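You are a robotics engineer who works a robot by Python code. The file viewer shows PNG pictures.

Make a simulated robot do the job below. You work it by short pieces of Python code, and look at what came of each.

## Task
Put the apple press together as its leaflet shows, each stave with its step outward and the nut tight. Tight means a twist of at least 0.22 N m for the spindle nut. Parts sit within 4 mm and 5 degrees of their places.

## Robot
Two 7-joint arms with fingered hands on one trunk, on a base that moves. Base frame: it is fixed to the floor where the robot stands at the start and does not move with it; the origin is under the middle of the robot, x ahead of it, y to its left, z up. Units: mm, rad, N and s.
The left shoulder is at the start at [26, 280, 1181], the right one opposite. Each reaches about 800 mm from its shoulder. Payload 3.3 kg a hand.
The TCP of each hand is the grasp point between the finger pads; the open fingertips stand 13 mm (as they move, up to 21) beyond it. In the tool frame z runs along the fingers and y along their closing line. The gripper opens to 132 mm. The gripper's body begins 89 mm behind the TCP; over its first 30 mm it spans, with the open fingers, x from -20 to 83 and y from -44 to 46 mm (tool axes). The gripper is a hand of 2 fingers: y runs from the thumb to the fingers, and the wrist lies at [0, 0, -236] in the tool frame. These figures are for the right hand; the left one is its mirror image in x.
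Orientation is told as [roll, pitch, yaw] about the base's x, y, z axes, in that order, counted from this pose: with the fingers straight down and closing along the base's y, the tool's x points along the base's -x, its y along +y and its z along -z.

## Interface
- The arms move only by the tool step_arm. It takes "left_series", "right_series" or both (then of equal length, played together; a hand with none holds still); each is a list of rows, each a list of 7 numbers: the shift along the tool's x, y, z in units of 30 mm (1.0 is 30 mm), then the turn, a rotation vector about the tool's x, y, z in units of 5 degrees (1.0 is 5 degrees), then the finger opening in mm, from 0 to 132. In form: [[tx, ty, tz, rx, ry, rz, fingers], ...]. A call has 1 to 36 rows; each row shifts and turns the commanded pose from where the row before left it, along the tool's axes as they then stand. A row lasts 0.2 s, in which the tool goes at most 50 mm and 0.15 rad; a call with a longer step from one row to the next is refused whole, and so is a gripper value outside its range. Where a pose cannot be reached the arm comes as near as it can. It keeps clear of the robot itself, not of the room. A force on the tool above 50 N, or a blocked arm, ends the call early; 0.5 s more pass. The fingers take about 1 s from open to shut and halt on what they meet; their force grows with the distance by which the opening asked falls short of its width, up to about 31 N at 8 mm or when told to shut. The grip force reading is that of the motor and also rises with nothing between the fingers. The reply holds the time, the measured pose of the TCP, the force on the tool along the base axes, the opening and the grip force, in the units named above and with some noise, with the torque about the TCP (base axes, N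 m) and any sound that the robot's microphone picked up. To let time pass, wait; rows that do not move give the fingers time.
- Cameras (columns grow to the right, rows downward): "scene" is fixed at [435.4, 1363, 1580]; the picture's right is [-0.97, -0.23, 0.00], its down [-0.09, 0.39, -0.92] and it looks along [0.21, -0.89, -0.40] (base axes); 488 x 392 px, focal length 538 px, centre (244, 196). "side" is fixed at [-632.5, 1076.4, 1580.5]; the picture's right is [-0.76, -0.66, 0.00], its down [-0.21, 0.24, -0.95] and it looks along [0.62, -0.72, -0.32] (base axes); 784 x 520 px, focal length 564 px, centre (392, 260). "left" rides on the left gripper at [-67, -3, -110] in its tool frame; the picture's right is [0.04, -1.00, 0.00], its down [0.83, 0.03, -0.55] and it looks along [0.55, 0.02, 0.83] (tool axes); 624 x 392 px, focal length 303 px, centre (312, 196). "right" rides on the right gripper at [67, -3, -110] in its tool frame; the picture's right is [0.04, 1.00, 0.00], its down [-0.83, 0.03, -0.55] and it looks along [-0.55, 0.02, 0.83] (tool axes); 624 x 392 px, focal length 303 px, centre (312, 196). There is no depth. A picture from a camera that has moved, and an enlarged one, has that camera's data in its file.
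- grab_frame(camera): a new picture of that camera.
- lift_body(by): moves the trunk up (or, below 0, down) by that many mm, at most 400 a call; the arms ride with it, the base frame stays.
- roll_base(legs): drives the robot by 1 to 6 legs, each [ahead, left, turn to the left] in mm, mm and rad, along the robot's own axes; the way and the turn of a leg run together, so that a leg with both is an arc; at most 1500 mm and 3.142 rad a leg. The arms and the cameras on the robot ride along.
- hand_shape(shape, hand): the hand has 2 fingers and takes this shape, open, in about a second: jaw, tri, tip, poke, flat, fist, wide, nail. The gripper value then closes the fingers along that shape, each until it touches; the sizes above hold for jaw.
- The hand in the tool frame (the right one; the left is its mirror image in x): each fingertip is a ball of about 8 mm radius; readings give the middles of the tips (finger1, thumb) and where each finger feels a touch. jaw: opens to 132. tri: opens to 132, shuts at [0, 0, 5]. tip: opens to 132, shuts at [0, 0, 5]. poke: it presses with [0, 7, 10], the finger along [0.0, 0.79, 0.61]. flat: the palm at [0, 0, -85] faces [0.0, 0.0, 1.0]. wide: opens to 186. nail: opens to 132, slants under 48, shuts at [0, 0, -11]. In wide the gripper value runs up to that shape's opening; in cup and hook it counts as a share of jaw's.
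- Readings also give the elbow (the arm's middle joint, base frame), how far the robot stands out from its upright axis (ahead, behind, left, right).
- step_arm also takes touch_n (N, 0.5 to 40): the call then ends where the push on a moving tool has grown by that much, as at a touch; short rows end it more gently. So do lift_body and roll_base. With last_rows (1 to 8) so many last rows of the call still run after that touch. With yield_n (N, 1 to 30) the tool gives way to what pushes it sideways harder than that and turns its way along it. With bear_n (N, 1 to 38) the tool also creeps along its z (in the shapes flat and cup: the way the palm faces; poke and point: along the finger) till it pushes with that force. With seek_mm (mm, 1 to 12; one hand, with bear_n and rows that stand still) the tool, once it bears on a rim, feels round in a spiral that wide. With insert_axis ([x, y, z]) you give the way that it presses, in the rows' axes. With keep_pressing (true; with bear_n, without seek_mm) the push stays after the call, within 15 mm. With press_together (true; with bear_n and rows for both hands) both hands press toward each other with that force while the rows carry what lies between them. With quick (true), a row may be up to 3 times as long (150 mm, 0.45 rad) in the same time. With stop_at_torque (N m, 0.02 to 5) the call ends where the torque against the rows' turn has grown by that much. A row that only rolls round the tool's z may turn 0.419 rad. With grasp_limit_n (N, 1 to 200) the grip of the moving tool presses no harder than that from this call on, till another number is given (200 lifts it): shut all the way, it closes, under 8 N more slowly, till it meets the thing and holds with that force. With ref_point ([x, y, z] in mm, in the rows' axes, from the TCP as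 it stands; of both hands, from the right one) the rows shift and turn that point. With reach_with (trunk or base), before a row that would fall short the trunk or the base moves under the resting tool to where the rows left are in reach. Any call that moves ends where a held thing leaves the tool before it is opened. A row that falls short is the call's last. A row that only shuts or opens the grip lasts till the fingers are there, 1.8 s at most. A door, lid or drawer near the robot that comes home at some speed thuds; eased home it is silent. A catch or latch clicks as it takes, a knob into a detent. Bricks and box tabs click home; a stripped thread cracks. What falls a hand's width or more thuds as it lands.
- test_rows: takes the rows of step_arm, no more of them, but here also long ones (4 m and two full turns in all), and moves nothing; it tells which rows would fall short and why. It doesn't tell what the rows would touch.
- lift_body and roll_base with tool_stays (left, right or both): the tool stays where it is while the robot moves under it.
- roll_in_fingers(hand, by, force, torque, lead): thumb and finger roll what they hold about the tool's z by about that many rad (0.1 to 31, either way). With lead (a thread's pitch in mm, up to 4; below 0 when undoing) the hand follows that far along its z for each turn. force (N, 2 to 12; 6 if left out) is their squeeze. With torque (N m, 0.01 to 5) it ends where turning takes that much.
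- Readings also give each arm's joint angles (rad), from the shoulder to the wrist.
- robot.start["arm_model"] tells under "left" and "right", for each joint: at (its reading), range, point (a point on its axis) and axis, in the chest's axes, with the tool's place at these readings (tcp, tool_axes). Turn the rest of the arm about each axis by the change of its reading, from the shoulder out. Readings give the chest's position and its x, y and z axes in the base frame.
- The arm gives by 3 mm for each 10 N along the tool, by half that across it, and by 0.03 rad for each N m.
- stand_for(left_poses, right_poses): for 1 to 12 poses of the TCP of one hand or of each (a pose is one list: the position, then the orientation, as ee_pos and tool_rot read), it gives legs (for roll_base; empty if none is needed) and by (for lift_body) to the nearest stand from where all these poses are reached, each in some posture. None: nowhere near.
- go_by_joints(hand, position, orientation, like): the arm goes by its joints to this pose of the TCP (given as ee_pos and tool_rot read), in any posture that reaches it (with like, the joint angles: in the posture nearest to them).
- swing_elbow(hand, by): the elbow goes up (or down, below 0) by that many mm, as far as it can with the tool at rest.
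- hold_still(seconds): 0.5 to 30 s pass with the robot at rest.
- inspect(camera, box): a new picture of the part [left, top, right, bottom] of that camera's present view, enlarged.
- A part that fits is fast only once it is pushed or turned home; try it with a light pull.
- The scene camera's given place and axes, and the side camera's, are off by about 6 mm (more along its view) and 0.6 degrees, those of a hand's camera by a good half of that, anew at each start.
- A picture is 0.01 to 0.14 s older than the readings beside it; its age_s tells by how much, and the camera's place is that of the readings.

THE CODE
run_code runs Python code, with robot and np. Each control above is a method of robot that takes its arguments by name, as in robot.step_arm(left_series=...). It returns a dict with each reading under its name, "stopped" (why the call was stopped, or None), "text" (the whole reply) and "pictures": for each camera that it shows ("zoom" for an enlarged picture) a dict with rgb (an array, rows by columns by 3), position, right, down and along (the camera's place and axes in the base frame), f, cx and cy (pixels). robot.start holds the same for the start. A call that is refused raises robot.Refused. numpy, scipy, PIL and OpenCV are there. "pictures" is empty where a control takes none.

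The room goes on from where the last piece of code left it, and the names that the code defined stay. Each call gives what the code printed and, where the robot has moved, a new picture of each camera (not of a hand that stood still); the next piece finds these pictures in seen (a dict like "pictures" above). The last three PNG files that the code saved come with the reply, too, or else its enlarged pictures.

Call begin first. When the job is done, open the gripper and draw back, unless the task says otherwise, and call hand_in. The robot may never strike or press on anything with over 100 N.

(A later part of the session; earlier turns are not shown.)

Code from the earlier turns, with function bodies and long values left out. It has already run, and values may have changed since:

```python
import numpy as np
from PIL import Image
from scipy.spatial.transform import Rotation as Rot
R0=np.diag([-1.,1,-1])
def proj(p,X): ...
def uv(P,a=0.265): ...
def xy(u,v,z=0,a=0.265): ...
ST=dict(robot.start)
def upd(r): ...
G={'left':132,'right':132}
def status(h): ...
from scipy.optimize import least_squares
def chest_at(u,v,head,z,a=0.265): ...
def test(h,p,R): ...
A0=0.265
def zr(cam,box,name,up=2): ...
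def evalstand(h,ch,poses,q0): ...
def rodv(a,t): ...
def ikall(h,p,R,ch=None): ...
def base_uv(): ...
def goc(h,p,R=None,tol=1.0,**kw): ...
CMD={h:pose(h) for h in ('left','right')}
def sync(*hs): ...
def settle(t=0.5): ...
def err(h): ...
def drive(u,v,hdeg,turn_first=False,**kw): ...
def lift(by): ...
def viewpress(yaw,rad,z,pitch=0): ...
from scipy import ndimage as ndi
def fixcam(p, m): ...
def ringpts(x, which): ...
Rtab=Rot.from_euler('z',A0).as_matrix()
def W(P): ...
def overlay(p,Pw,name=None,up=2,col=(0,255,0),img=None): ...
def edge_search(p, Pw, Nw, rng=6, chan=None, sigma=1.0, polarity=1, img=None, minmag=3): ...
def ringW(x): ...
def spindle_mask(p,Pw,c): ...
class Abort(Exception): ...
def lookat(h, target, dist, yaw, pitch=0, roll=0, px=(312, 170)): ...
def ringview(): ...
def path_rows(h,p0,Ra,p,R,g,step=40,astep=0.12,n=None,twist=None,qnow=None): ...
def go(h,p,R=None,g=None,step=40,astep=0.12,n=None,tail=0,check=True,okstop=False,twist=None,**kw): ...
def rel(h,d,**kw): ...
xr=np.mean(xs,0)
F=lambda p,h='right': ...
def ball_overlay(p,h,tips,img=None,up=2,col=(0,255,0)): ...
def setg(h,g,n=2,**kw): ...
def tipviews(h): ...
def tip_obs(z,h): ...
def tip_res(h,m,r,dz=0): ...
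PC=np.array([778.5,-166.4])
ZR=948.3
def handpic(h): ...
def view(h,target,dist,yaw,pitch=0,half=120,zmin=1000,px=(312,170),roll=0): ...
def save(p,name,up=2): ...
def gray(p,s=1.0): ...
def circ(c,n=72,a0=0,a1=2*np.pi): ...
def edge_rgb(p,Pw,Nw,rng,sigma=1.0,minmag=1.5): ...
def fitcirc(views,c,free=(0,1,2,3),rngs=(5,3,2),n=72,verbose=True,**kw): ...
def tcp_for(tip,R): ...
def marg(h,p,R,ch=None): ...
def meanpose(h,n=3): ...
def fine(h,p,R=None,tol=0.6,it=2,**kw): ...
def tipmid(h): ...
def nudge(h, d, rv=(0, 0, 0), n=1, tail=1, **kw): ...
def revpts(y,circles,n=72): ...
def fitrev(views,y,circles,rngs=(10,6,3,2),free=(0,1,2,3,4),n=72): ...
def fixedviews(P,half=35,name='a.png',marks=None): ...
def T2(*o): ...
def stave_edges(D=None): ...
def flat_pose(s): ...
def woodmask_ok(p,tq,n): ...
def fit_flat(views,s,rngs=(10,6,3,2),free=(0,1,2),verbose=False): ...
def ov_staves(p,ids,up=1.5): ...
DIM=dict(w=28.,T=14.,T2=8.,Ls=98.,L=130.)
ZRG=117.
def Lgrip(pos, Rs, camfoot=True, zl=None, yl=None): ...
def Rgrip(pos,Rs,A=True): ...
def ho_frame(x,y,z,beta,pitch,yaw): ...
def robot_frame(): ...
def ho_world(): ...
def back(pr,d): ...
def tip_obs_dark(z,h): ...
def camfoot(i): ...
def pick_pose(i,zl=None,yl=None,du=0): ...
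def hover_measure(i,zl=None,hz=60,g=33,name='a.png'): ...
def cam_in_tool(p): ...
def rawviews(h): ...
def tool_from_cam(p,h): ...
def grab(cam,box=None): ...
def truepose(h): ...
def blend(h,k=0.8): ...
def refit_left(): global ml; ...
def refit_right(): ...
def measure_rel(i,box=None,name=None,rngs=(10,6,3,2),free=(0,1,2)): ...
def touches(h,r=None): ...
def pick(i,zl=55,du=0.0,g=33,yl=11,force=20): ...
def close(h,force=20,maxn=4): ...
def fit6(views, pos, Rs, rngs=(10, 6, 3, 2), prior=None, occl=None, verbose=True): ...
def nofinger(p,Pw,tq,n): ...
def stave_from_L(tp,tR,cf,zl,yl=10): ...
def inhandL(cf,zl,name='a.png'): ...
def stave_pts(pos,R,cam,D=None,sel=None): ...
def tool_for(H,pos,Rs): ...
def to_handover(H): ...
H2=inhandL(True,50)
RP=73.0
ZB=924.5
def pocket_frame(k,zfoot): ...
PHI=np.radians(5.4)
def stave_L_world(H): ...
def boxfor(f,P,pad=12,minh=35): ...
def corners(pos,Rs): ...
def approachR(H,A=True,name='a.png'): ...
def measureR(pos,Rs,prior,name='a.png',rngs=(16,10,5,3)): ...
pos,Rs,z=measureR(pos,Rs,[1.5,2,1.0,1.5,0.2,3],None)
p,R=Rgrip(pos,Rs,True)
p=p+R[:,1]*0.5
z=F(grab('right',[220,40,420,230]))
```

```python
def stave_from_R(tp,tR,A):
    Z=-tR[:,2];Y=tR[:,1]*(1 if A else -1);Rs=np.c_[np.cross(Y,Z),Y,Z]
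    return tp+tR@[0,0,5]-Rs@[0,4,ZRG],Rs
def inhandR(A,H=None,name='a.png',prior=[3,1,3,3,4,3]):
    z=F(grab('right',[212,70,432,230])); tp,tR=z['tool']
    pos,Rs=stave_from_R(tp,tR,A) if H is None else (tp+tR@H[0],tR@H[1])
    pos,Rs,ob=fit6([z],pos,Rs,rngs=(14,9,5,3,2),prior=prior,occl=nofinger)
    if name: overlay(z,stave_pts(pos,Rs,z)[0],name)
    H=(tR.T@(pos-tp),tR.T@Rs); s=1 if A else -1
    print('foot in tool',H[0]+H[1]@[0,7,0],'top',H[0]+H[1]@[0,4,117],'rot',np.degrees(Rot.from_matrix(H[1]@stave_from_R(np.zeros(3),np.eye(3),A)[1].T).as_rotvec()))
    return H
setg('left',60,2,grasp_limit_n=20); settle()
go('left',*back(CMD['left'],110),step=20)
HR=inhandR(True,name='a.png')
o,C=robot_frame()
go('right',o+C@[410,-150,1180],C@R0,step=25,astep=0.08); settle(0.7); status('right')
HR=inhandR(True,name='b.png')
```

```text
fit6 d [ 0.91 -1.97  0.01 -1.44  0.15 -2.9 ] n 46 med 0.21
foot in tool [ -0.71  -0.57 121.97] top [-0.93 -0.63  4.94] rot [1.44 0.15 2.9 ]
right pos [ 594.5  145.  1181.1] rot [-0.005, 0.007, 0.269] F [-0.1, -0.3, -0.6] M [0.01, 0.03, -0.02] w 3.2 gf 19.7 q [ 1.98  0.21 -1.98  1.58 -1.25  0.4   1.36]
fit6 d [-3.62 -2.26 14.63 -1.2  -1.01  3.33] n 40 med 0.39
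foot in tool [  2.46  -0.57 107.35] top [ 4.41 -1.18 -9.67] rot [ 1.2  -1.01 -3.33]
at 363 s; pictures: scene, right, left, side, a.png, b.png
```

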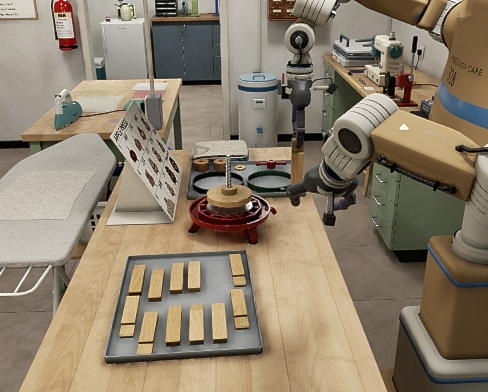

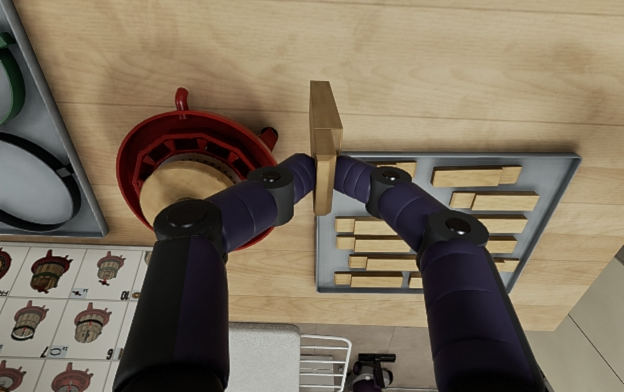

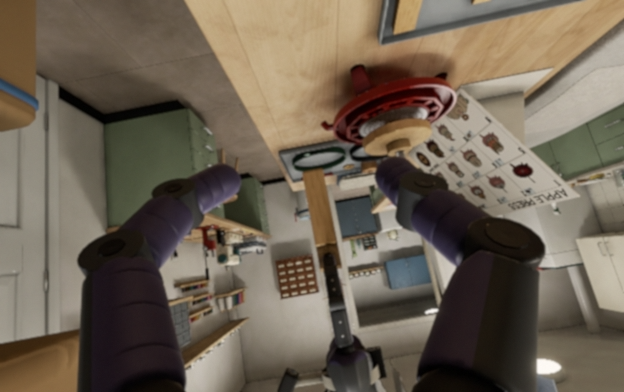

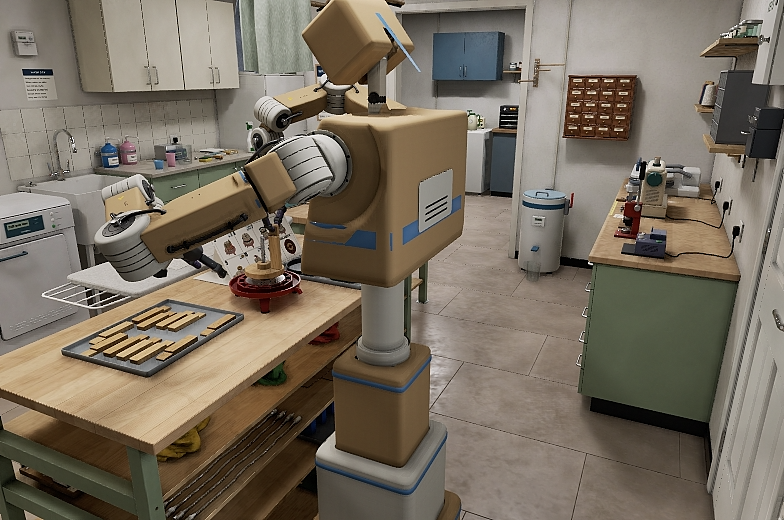

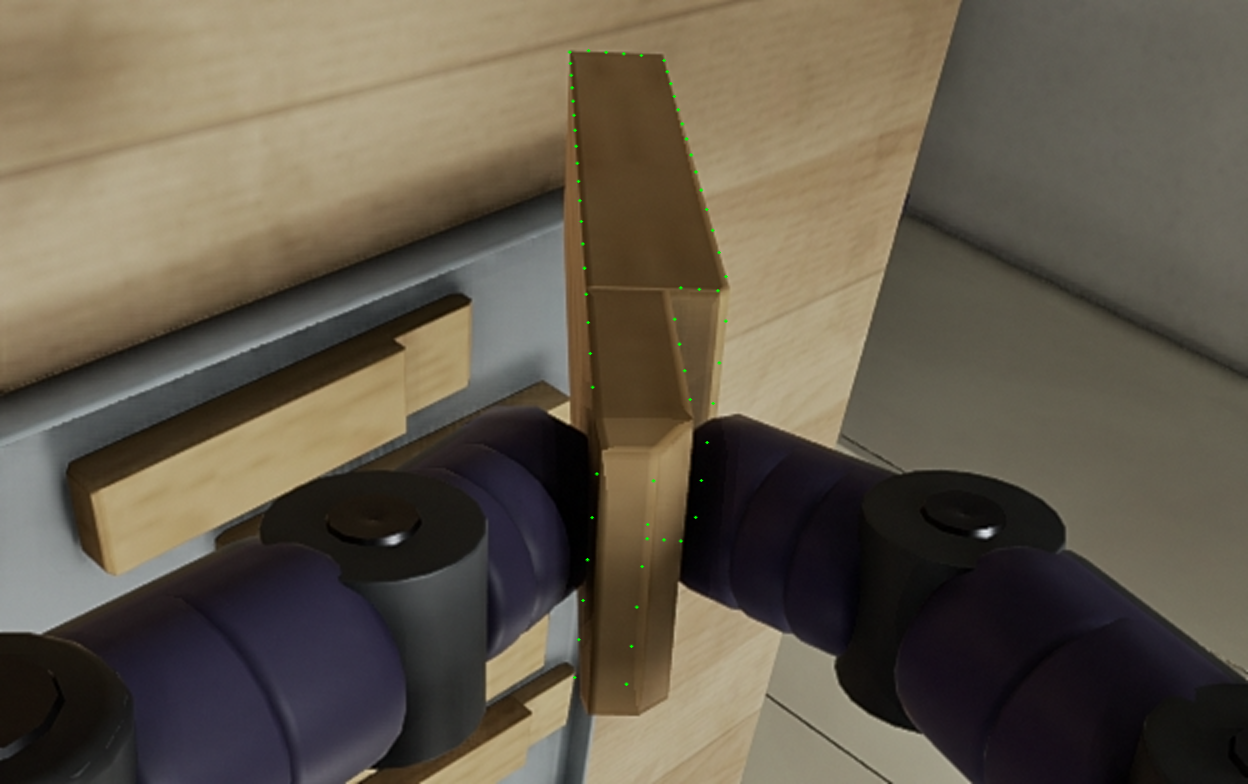

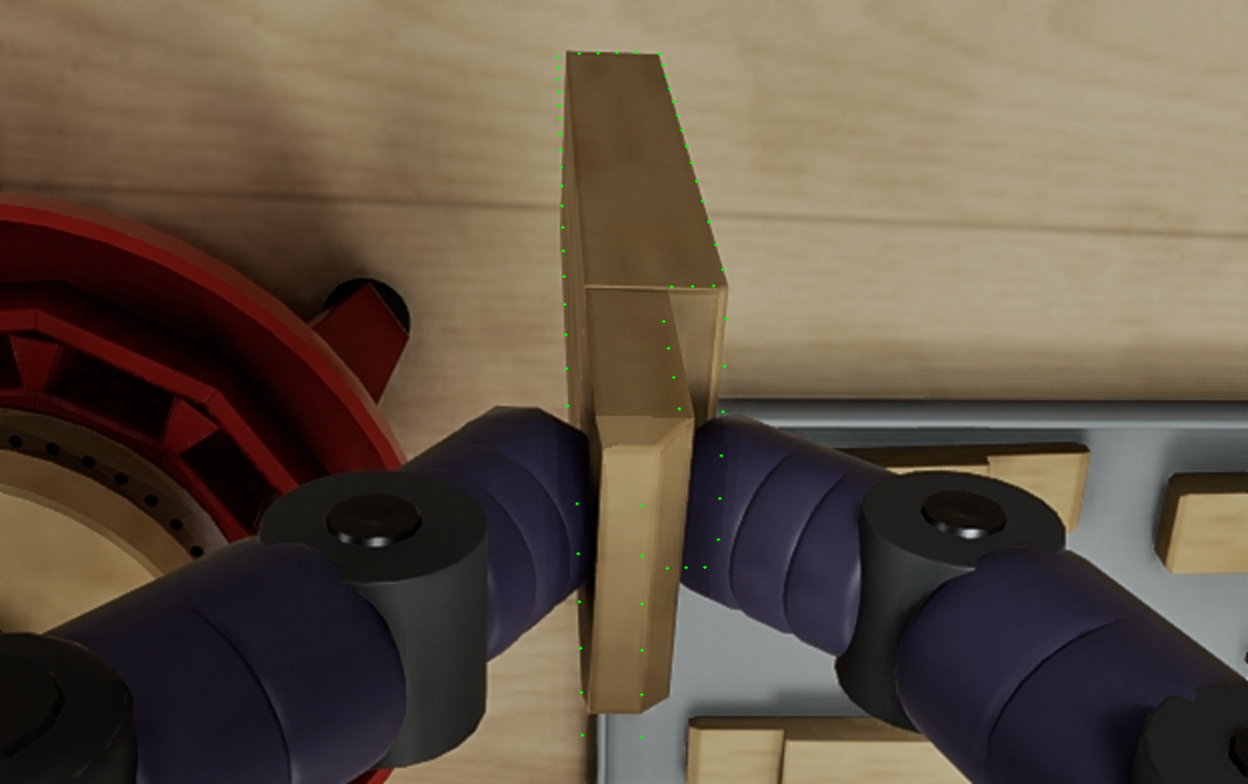

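```python
CH=dict(cf=2.2,cfx=1.6,ct=3.0,ctx=1.7,cty=3.0,e=0.25)
def stave_edges(D=None):
    D=D or DIM; w,T,T2,Ls,L=[D[k] for k in ('w','T','T2','Ls','L')]; E=[]; c=CH; e=c['e']
    X=np.array([1.,0,0]);Y=np.array([0,1.,0]);Z=np.array([0,0,1.]); un=lambda v:v/np.linalg.norm(v)
    def add(a,b,n1,n2,n,tag): a=np.array(a,float);b=np.array(b,float); E.append((np.linspace(a,b,n),un(b-a),n1,n2,tag))
    for s in (-1,1):
        x=s*(w/2-e)
        add([x,T-e,5],[x,T-e,Ls-4],Y,s*X,14,'long')
        add([x,e,5],[x,e,L-8],-Y,s*X,18,'long')
        add([x,T2-e,Ls+10],[x,T2-e,L-7],Y,s*X,4,'long')
        nf=un(s*X*c['cf']-Z*c['cfx']); nt=un(s*X*c['ct']+Z*c['ctx'])
        add([s*w/2,2,c['cf']],[s*w/2,T-2,c['cf']],nf,s*X,8,'footA')
        add([s*(w/2-c['cfx']),3,0],[s*(w/2-c['cfx']),T-3,0],nf,-Z,4,'footB')
        add([x,T2+1.5,Ls-e],[x,T-1.2,Ls-e],Z,s*X,4,'step')
        add([s*w/2,1.5,L-c['ct']],[s*w/2,T2-1.5,L-c['ct']],nt,s*X,4,'topA')
        add([s*(w/2-c['ctx']),1.5,L],[s*(w/2-c['ctx']),T2-c['cty']-.5,L],nt,Z,4,'topB')
    add([-w/2+3,T-e,Ls-e],[w/2-3,T-e,Ls-e],Y,Z,6,'step')
    for s,y0 in ((1,T),(-1,0)):
        nf=un(s*Y*c['cf']-Z*c['cfx'])
        add([-w/2+4,y0,c['cf']],[w/2-4,y0,c['cf']],nf,s*Y,6,'footA')
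        add([-w/2+4,y0-s*c['cfx'],0],[w/2-4,y0-s*c['cfx'],0],nf,-Z,6,'footB')
    nt=un(Y*c['ct']+Z*c['cty'])
    add([-w/2+4,T2-c['cty'],L],[w/2-4,T2-c['cty'],L],nt,Z,6,'topB')
    add([-w/2+4,T2,L-c['ct']],[w/2-4,T2,L-c['ct']],nt,Y,6,'topA')
    add([-w/2+4,0.5,L-.7],[w/2-4,0.5,L-.7],-Y,Z,6,'top')
    return E
EDG=stave_edges()
def stave_pts(pos,R,cam,D=None,sel=None):
    P=[];N=[];Tn=[];idx=[]
    for i,(pts,t,n1,n2,tag) in enumerate(EDG):
        Pw=pos+pts@R.T
        if sel is None:
            v=np.array(cam['position'])-Pw.mean(0); v/=np.linalg.norm(v); a,b=v@(R@n1),v@(R@n2)
            if max(a,b)<=0: continue
            if min(a,b)>0 and (min(a,b)<0.15 or (tag in('footA','footB','topB','topA') and cam.get('flat',True) and not(tag=='topA' and abs(t[1])>0.9))): continue
        elif i not in sel: continue
        idx.append(i);P.append(Pw);N.append(np.tile(R@(n1+n2),(len(pts),1)));Tn.append(np.tile(R@t,(len(pts),1)))
    return np.vstack(P),(np.vstack(N),np.vstack(Tn)),idx
def fit6(views,pos,Rs,rngs=(10,6,3,2),prior=None,occl=None,verbose=True,piv=(0,7,64.)):
    piv=np.array(piv,float); y=np.zeros(6); sig=np.array(prior if prior is not None else [5,5,5,5,5,5.])
    def P(y):
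        R=Rs@Rot.from_rotvec(np.radians(y[3:])).as_matrix(); return pos+Rs@(piv+y[:3])-R@piv,R
    for rng in rngs:
        obs=[]
        for p in views:
            Pw,Nw,idx=stave_pts(*P(y),p); tq,n,ok=edge_rgb(p,Pw,Nw,rng,minmag=1.5); ok&=woodmask_ok(p,tq,n)
            if occl is not None: ok&=occl(p,Pw,tq,n)
            obs.append((p,tq,n,ok,idx))
        sc_=max(1.0,rng/3)
        def res(y):
            ps=P(y); return np.concatenate([np.einsum('ij,ij->i',proj(p,stave_pts(*ps,p,sel=idx)[0])-tq,n)[ok] for p,tq,n,ok,idx in obs])
        def f(y):
            r=res(y); return np.r_[np.sign(r)*np.sqrt(np.log1p((r/sc_)**2))*0.7,y/sig]
        r=least_squares(f,y); y=r.x
    rr=res(y)
    if verbose: print('fit6 d',y,'n',len(rr),'med',np.median(np.abs(rr)).round(2))
    return P(y)+(obs,)
def inhandR(A,H=None,name='a.png',prior=None,z=None,rngs=(14,9,5,3,2)):
    if z is None: z=F(grab('right',[212,62,432,230]))
    tp,tR=z['tool']
    pos,Rs=stave_from_R(tp+tR@[0,-0.6,0],tR,A) if H is None else (tp+tR@H[0],tR@H[1])
    pos,Rs,ob=fit6([z],pos,Rs,rngs=rngs,prior=prior or [1.5,0.4,2,2,2,1.0],occl=nofinger,piv=(0,4,117))
    if name: overlay(z,stave_pts(pos,Rs,z)[0],name)
    H=(tR.T@(pos-tp),tR.T@Rs)
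    print('foot in tool',H[0]+H[1]@[0,7,0],'top',H[0]+H[1]@[0,4,117],'rot',np.degrees(Rot.from_matrix(H[1]@stave_from_R(np.zeros(3),np.eye(3),A)[1].T).as_rotvec()))
    return H
HR=inhandR(True,name='a.png')
HR=inhandR(True,HR,name='b.png',rngs=(5,3,2))
```

```text
fit6 d [-0.35  0.48  3.14 -1.54 -0.41 -0.34] n 62 med 0.24
foot in tool [ -0.5   -0.27 118.89] top [ 0.35 -0.12  1.86] rot [ 1.54 -0.41  0.34]
fit6 d [-0.07  0.01  0.15 -0.02 -0.02  0.  ] n 62 med 0.25
foot in tool [ -0.48  -0.29 118.74] top [ 0.42 -0.1   1.71] rot [ 1.56 -0.44  0.33]
at 363 s; pictures: a.png, b.png
```

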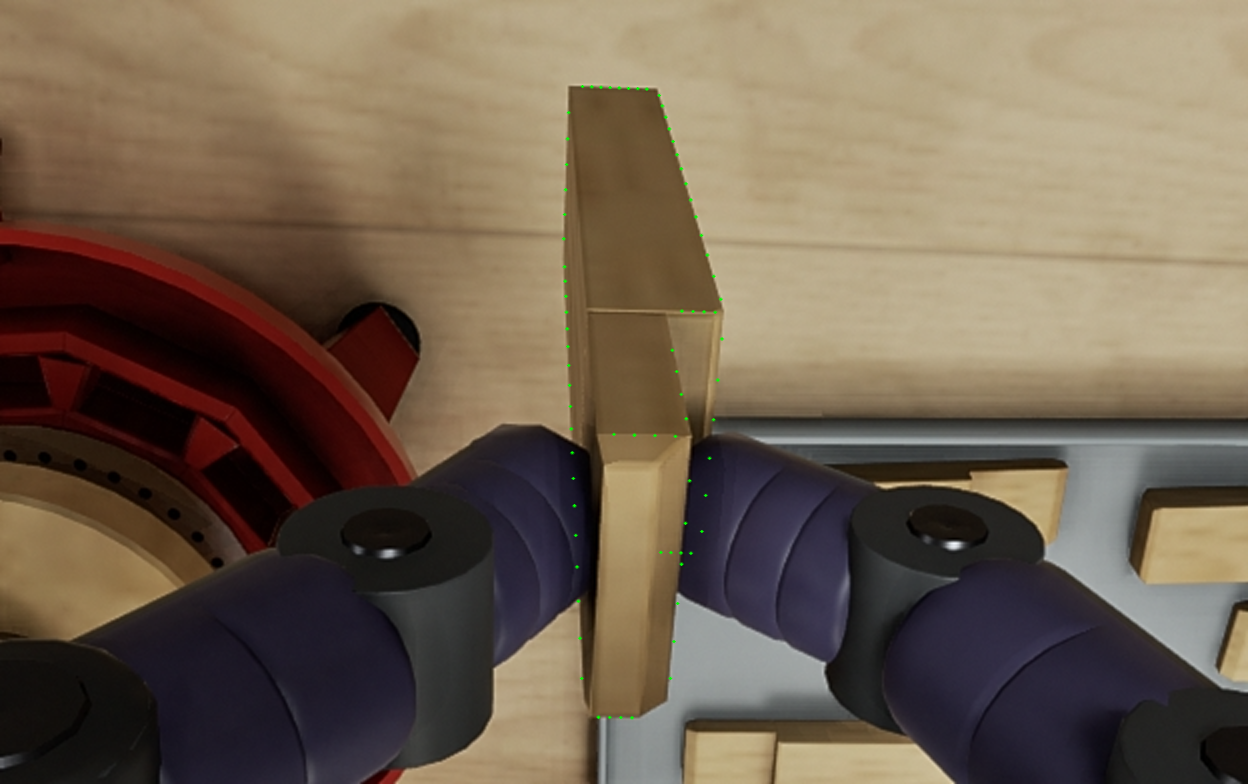

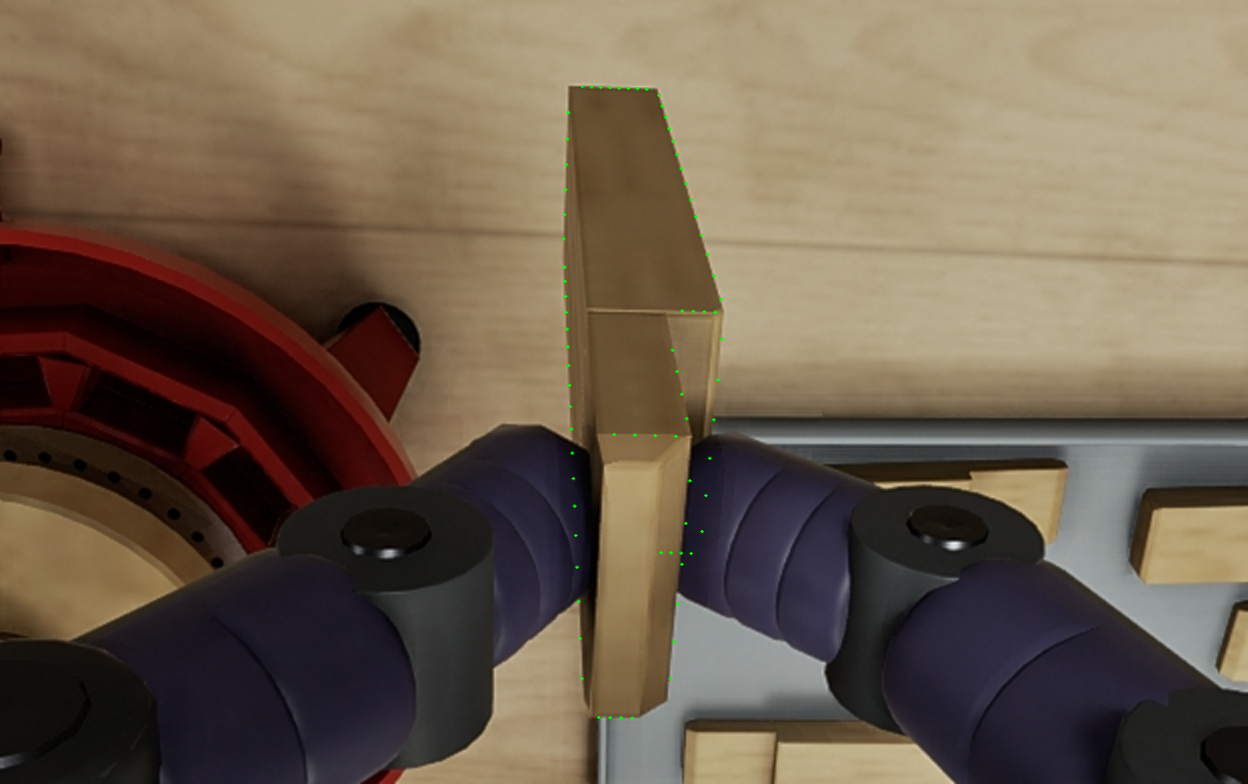

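```python
QSTAND=(195,-10,45)
def transit_to_pocket(k,H,zfoot=1078):
    # foot goes round the spindle at radius>=73, high over the other staves
    pos,Rs=pocket_frame(k,zfoot); pT,RT=tool_for(H,pos,Rs)
    p0,Ra=CMD['right']; a0=np.arctan2(*(uv(p0)[:2]-PC)[::-1]); a1=PHI+k*np.pi/6
    da=(a1-a0+np.pi)%(2*np.pi)-np.pi
    ain=a0+np.clip(da,-0.9,0.9)
    first=xy(*(PC+(73 if abs(da)<=0.9 else 85)*np.array([np.cos(ain),np.sin(ain)])),pT[2])
    # do the whole wrist turn on the first leg
    go('right',first if abs(da)>0.9 else pT,RT,step=30,astep=0.12)
    if abs(da)>0.9:
        n=int(np.ceil((abs(da)-0.9)/0.8))
        for j in range(1,n+1):
            a=ain+(a0+da-ain)*j/n
            go('right',pT if j==n else xy(*(PC+85*np.array([np.cos(a),np.sin(a)])),pT[2]),RT,step=30)
def ring_fit(z,x0=None,rngs=(12,6,3),free=(0,1)):
    x=xr.copy() if x0 is None else x0.copy(); free=list(free); g=gray(z,1.0)
    red=(g[...,0]>1.9*g[...,1])&(g[...,0]>25); woodm=ndi.binary_dilation(~((g[...,0]>1.7*g[...,1])|(g.sum(2)<45)),iterations=2)
    for rng in rngs:
        Pw,Nw=ringW(x); tq,n,ok,mag=edge_search(z,Pw,Nw,rng,minmag=1.5)
        smp=lambda M,s:ndi.map_coordinates(M.astype(float),[(tq+n*s)[:,1],(tq+n*s)[:,0]],order=0,cval=0)>0.5
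        ok&=smp(red,-3)&~smp(woodm,3)&~smp(woodm,-3)
        def f(y):
            w=x.copy();w[free]=y; return np.einsum('ij,ij->i',proj(z,W(ringpts(w,0)[0]))-tq,n)[ok]
        s=least_squares(f,x[free],loss='cauchy',f_scale=max(0.8,rng/4)); x[free]=s.x
    print('ring',x[:3]-xr[:3],'n',ok.sum(),'med',np.median(np.abs(s.fun)).round(2)); return x,ok
drive(*QSTAND)
k=3
transit_to_pocket(k,HR); status('right')
blend('right')
go('right',*tool_for(HR,*pocket_frame(k,ZR+12)),step=20); settle(0.8); status('right')
z=F(grab('right',[190,0,450,235]))
HR=inhandR(True,HR,None,z=z,rngs=(5,3,2))
x,ok=ring_fit(z); tp,tR=z['tool']
im=overlay(z,W(ringpts(x,0)[0])[ok]); overlay(z,stave_pts(tp+tR@HR[0],tR@HR[1],z)[0],'a.png',img=im,col=(0,255,255))
fv=fixedviews(pocket_frame(k,960)[0],half=60,name='b.png')
```

```text
base [191.2  -10.96  46.47]
right pos [ 773.8  109.5 1197.2] rot [0.029, 0.014, 0.368] F [-0.3, -0.7, -0.7] M [0.0, -0.02, -0.03] w 3.2 gf 19.8 q [ 2.34  1.15 -2.3   1.75 -1.48  0.3   1.21]
right pos [ 770.4  108.4 1079.1] rot [0.025, 0.005, 0.369] F [-0.2, -0.7, -1.0] M [0.02, 0.01, 0.02] w 3.2 gf 19.8 q [ 1.89  1.19 -2.21  1.73 -1.2   0.08  1.22]
fit6 d [ 0.2  -0.09  0.26 -0.27 -0.01  0.09] n 57 med 0.22
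foot in tool [ -0.69  -0.92 118.48] top [ 0.22 -0.19  1.44] rot [ 1.83 -0.45  0.24]
ring [0.3  0.67 0.  ] n 27 med 0.37
at 372 s; pictures: scene, right, left, side, a.png, b.png
```

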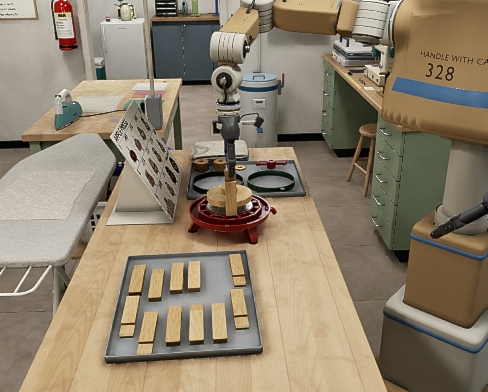

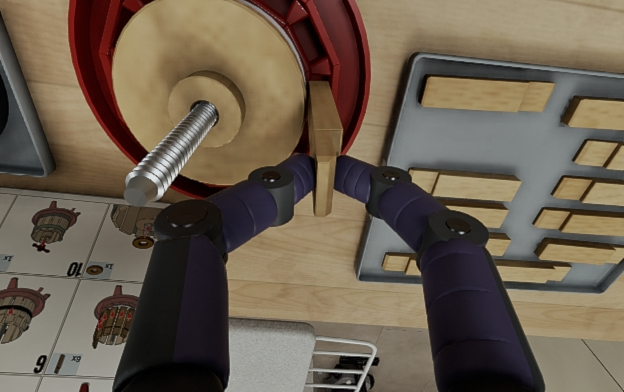

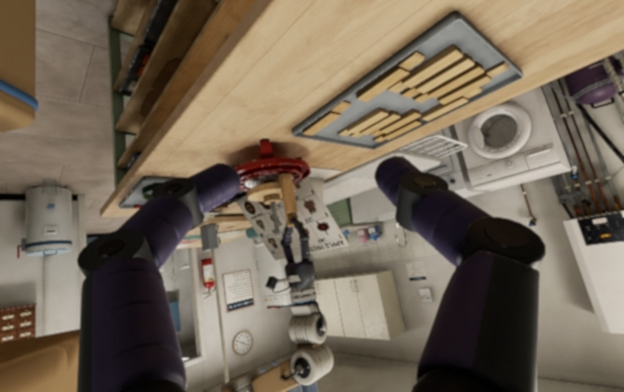

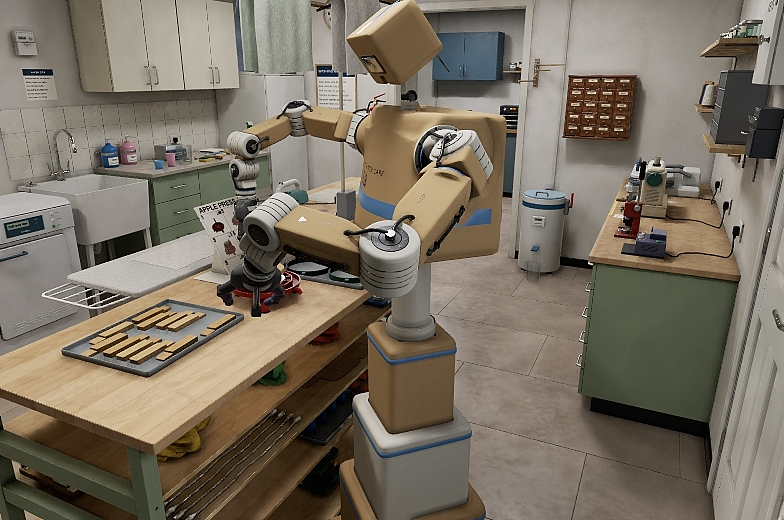

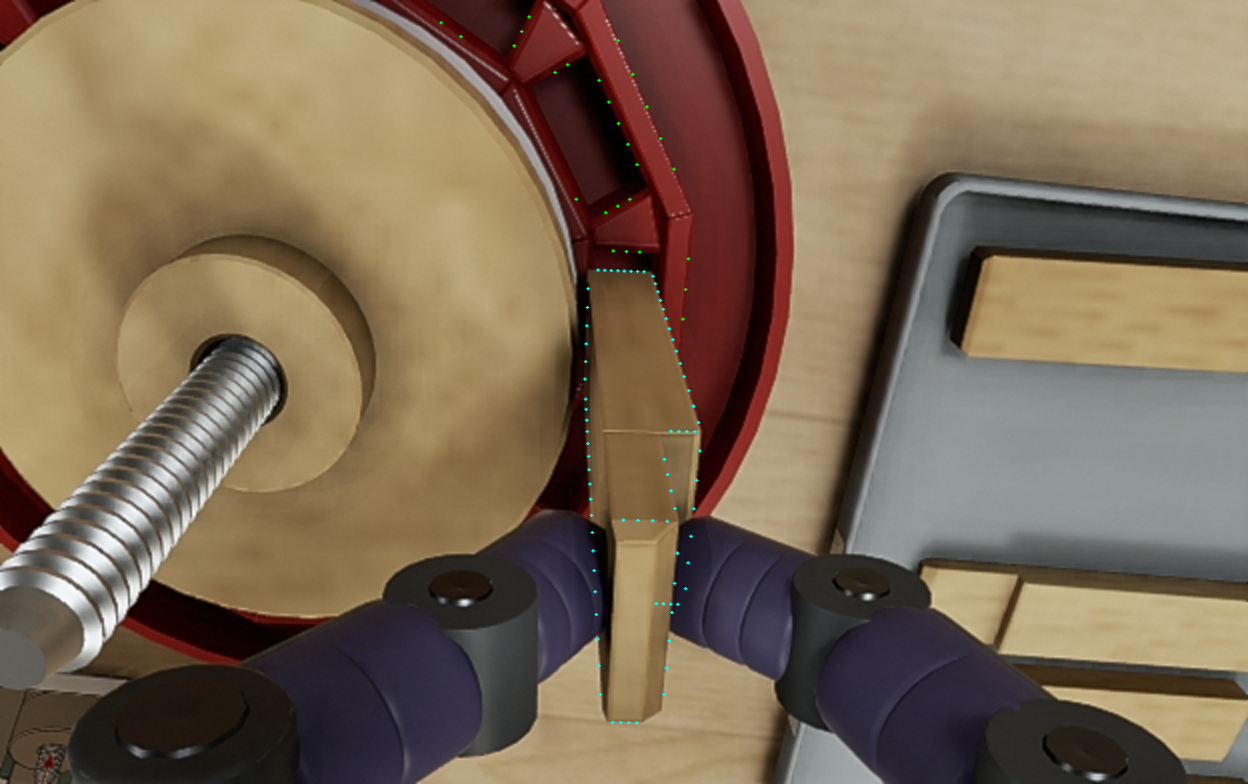

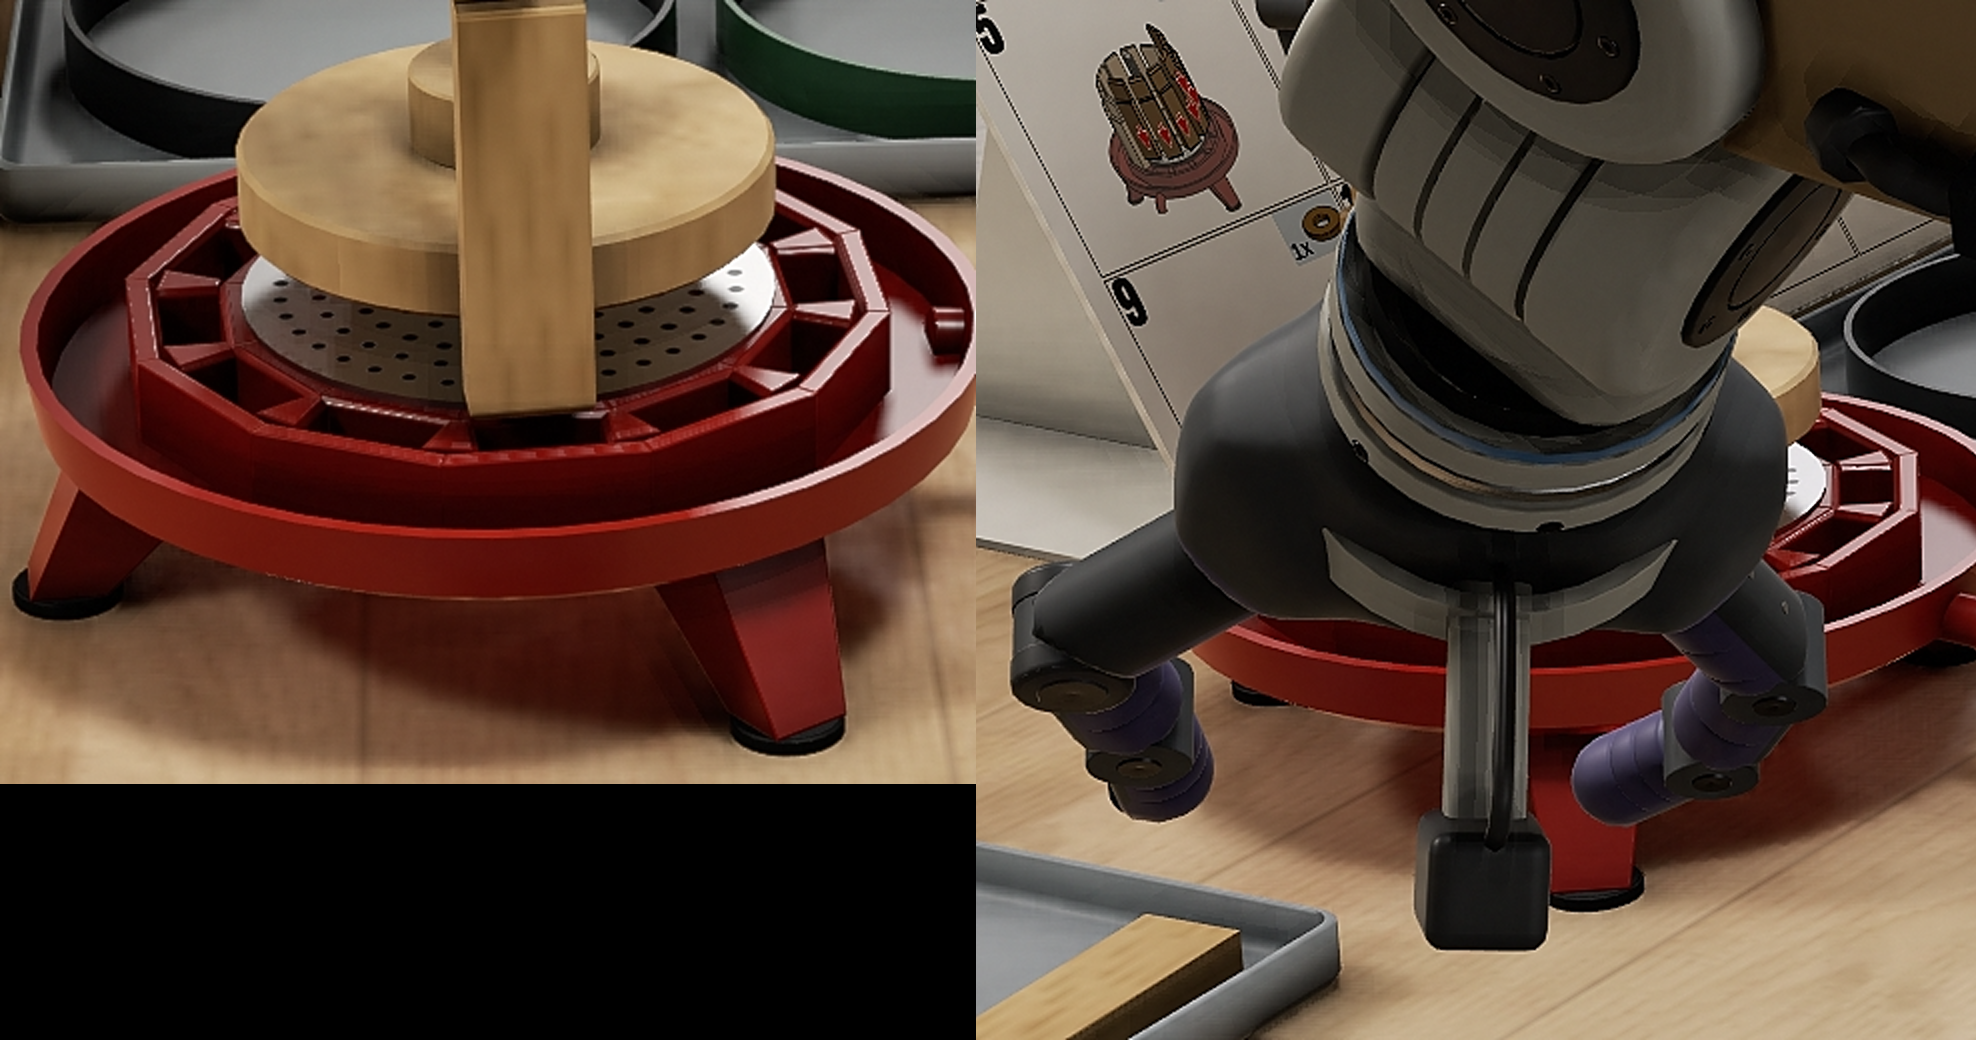

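```python
def foot_now(H):
    tp,tR=truepose('right'); return uv(tp+tR@(H[0]+H[1]@[0,7,0]))
def ptarget(k,H,zf,off):
    pos,Rs=pocket_frame(k,zf); return tool_for(H,pos+W([off[0],off[1],0]),Rs)
off=x[:2]-PC
tp,tR=z['tool']; pos,Rs=pocket_frame(k,ZR); pos=pos+W([*off,0])
print('foot rel pocket (tang, radial, up)',Rs.T@(tp+tR@HR[0]-pos))
CMD['right']=z['tool']
go('right',*ptarget(k,HR,ZR+4,off),step=4,tail=1)
r=go('right',*ptarget(k,HR,ZB-6,off),step=2,touch_n=5); settle(); print(foot_now(HR),ST['right_contact_force'],ST['right_moment'])
fv=fixedviews(pocket_frame(k,990)[0],half=60,name='b.png')
```

```text
foot rel pocket (tang, radial, up) [ 0.84 -1.61 10.88]
STOPPED: stopped in row 12 (right hand): the force on the tool changed by as much as was asked; the commanded pose now lies on the row's line, as far along as the tool got
[772.61 -93.84 934.09] [-1.0, -0.3, 0.7] [0.0, 0.03, 0.0]
at 377 s; pictures: scene, right, side, b.png
```

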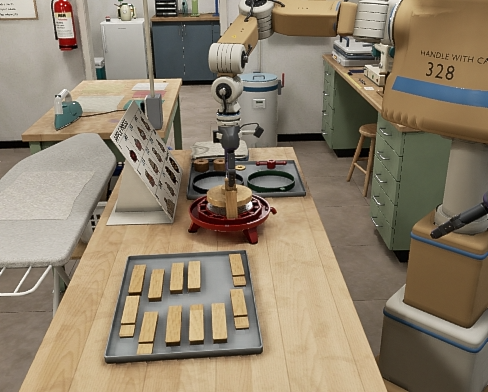

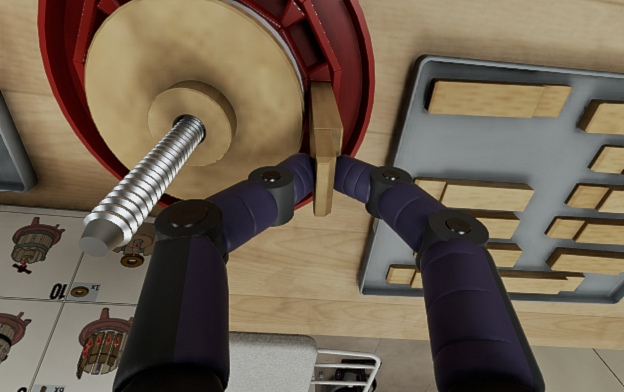

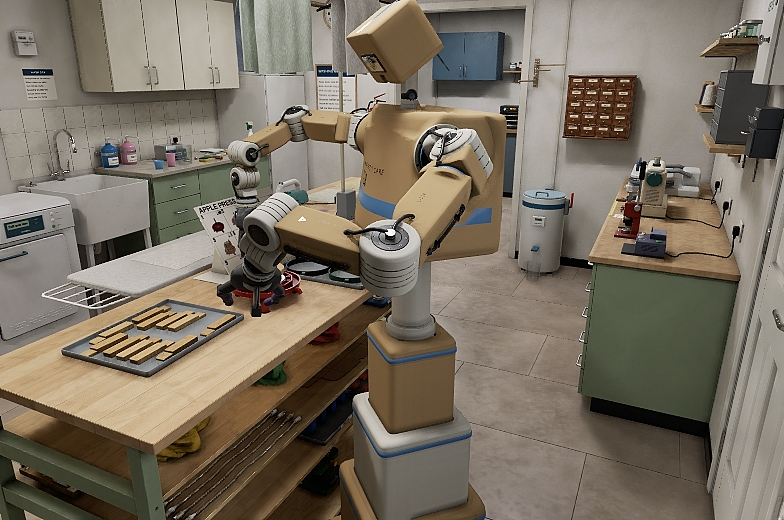

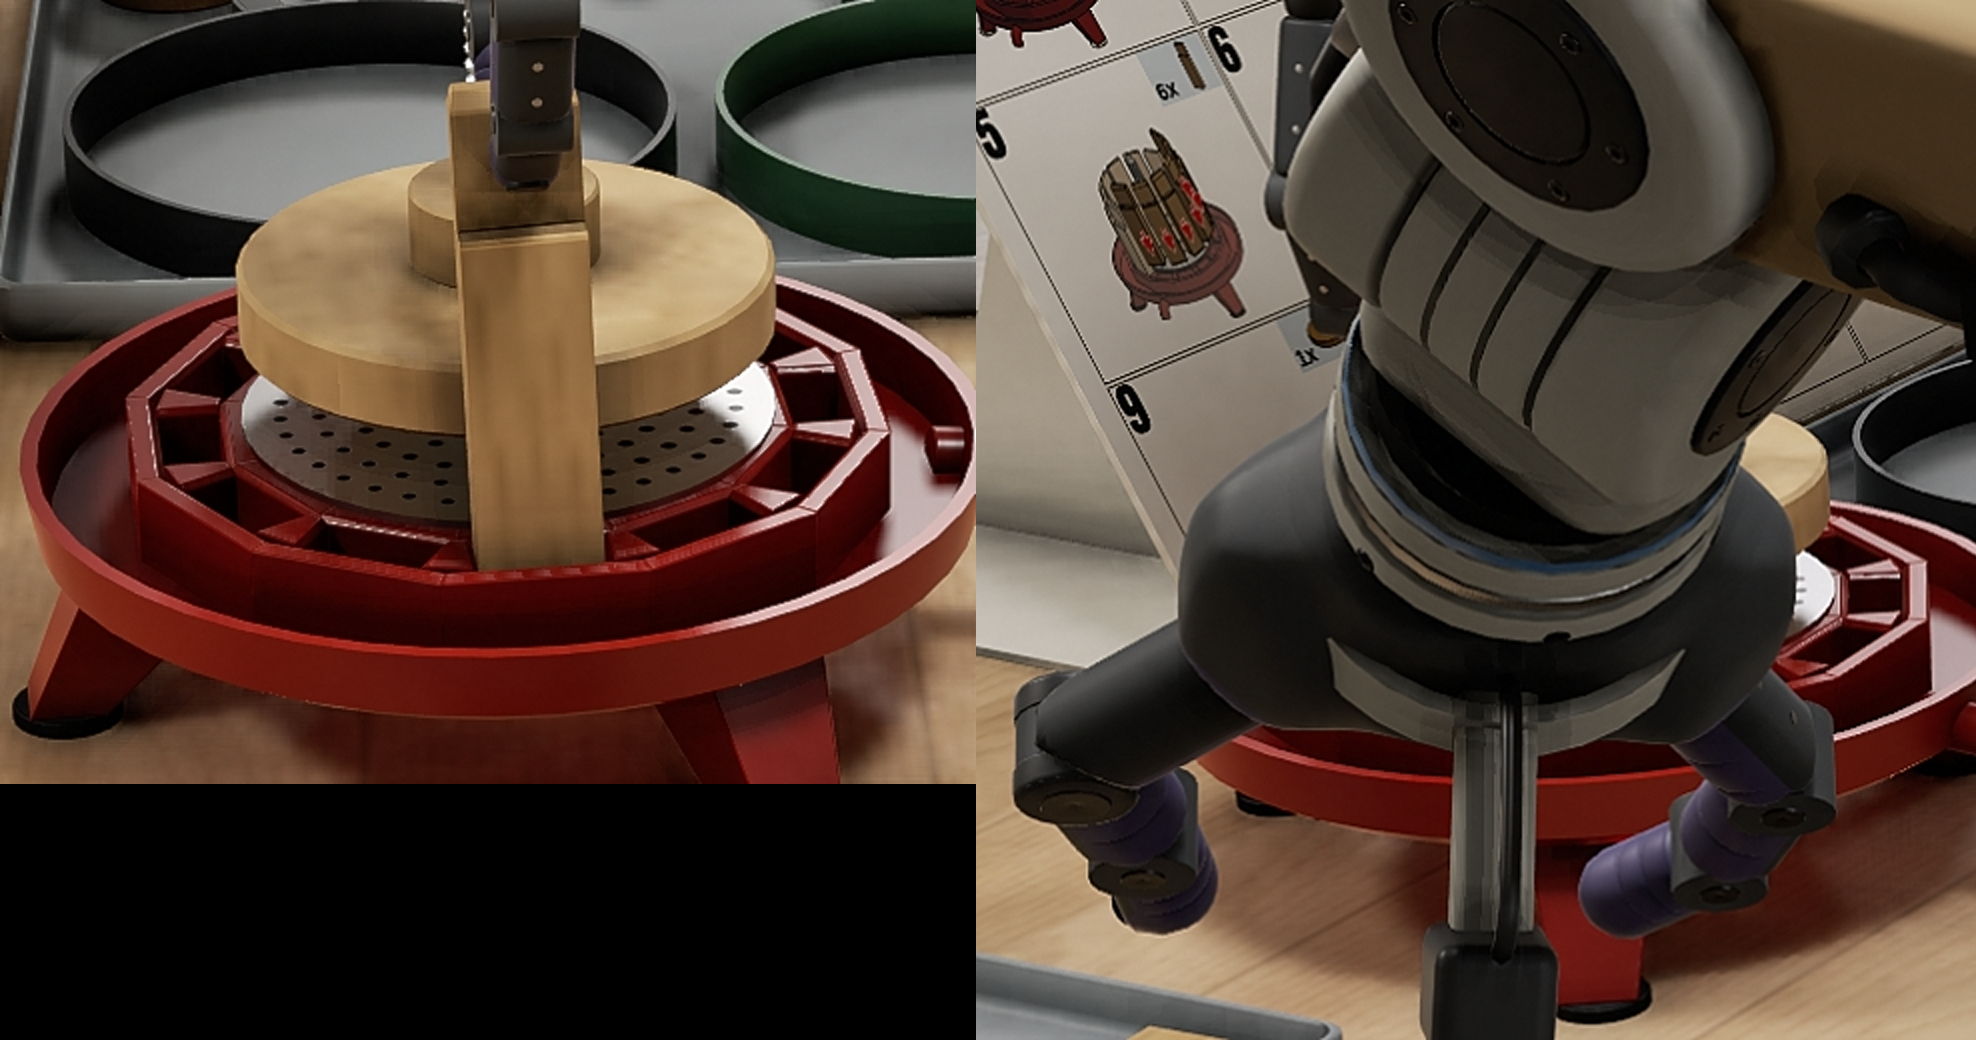

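```python
def bear(h,N,n=6,**kw):
    r=upd(robot.step_arm(**{h+'_series':[[0,0,0,0,0,0,float(G[h])]]*n},bear_n=N,**kw)); sync(h); return r
z0=F(grab('right',[190,0,450,235]))
r=bear('right',12,8); print([l for l in r['text'].split('\n') if not l.startswith(('left','chest','robot','stands','trunk'))])
z1=F(grab('right',[190,0,450,235]))
for zz in (z0,z1):
    H=inhandR(True,HR,None,z=zz,rngs=(5,3,2)); x,ok=ring_fit(zz,free=(0,1)); tp,tR=zz['tool']; print(uv(tp+tR@(H[0]+H[1]@[0,7,0])))
Image.fromarray(np.hstack([z0['rgb'],z1['rgb']])).save('a.png')
fv=fixedviews(pocket_frame(k,990)[0],half=60,name='b.png')
```

```text
['time_s: 378.4', 'right_ee_pos: [771.3, 109.6, 1051.6]', 'right_tool_rot: [0.034, 0.004, 0.361]', 'right_contact_force: [-0.7, -0.2, 11.5]', 'right_mean force: [-0.7, -1.23, 9.59]', 'right_moment: [-0.05, 0.02, 0.05]', 'right_width: 2.9', 'right_gripper_force: 19.9', 'right_shape: jaw', 'right_fingertips: [[-0.5, 9.7, 5.1], [0.4, -9.0, 4.1]]', 'right_touch: [[0.8, 4.4, 5.3], [0.7, -4.4, 3.5]]', 'right_joint angles: [1.733, 1.185, -2.117, 1.674, -1.14, 0.035, 1.19]', 'right_elbow: [733.7, -83.4, 1439.7]', "right joints allow a turn about the tool's z of: [1.745, -4.189]"]
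fit6 d [ 0.51  0.01 -0.64  0.98  0.31  0.68] n 50 med 0.32
foot in tool [ -0.54   1.06 119.11] top [-0.29 -0.21  2.07] rot [ 0.85 -0.13 -0.44]
ring [-0.22 -0.05  0.  ] n 25 med 0.29
[772.35 -91.87 933.46]
fit6 d [0.6  0.   0.04 0.61 0.14 0.8 ] n 49 med 0.29
foot in tool [ -0.96   0.31 118.44] top [-0.38 -0.19  1.4 ] rot [ 1.22 -0.29 -0.56]
ring [0.88 0.37 0.  ] n 25 med 0.34
[773.42 -91.25 933.83]
at 378 s; pictures: scene, side, a.png, b.png
```

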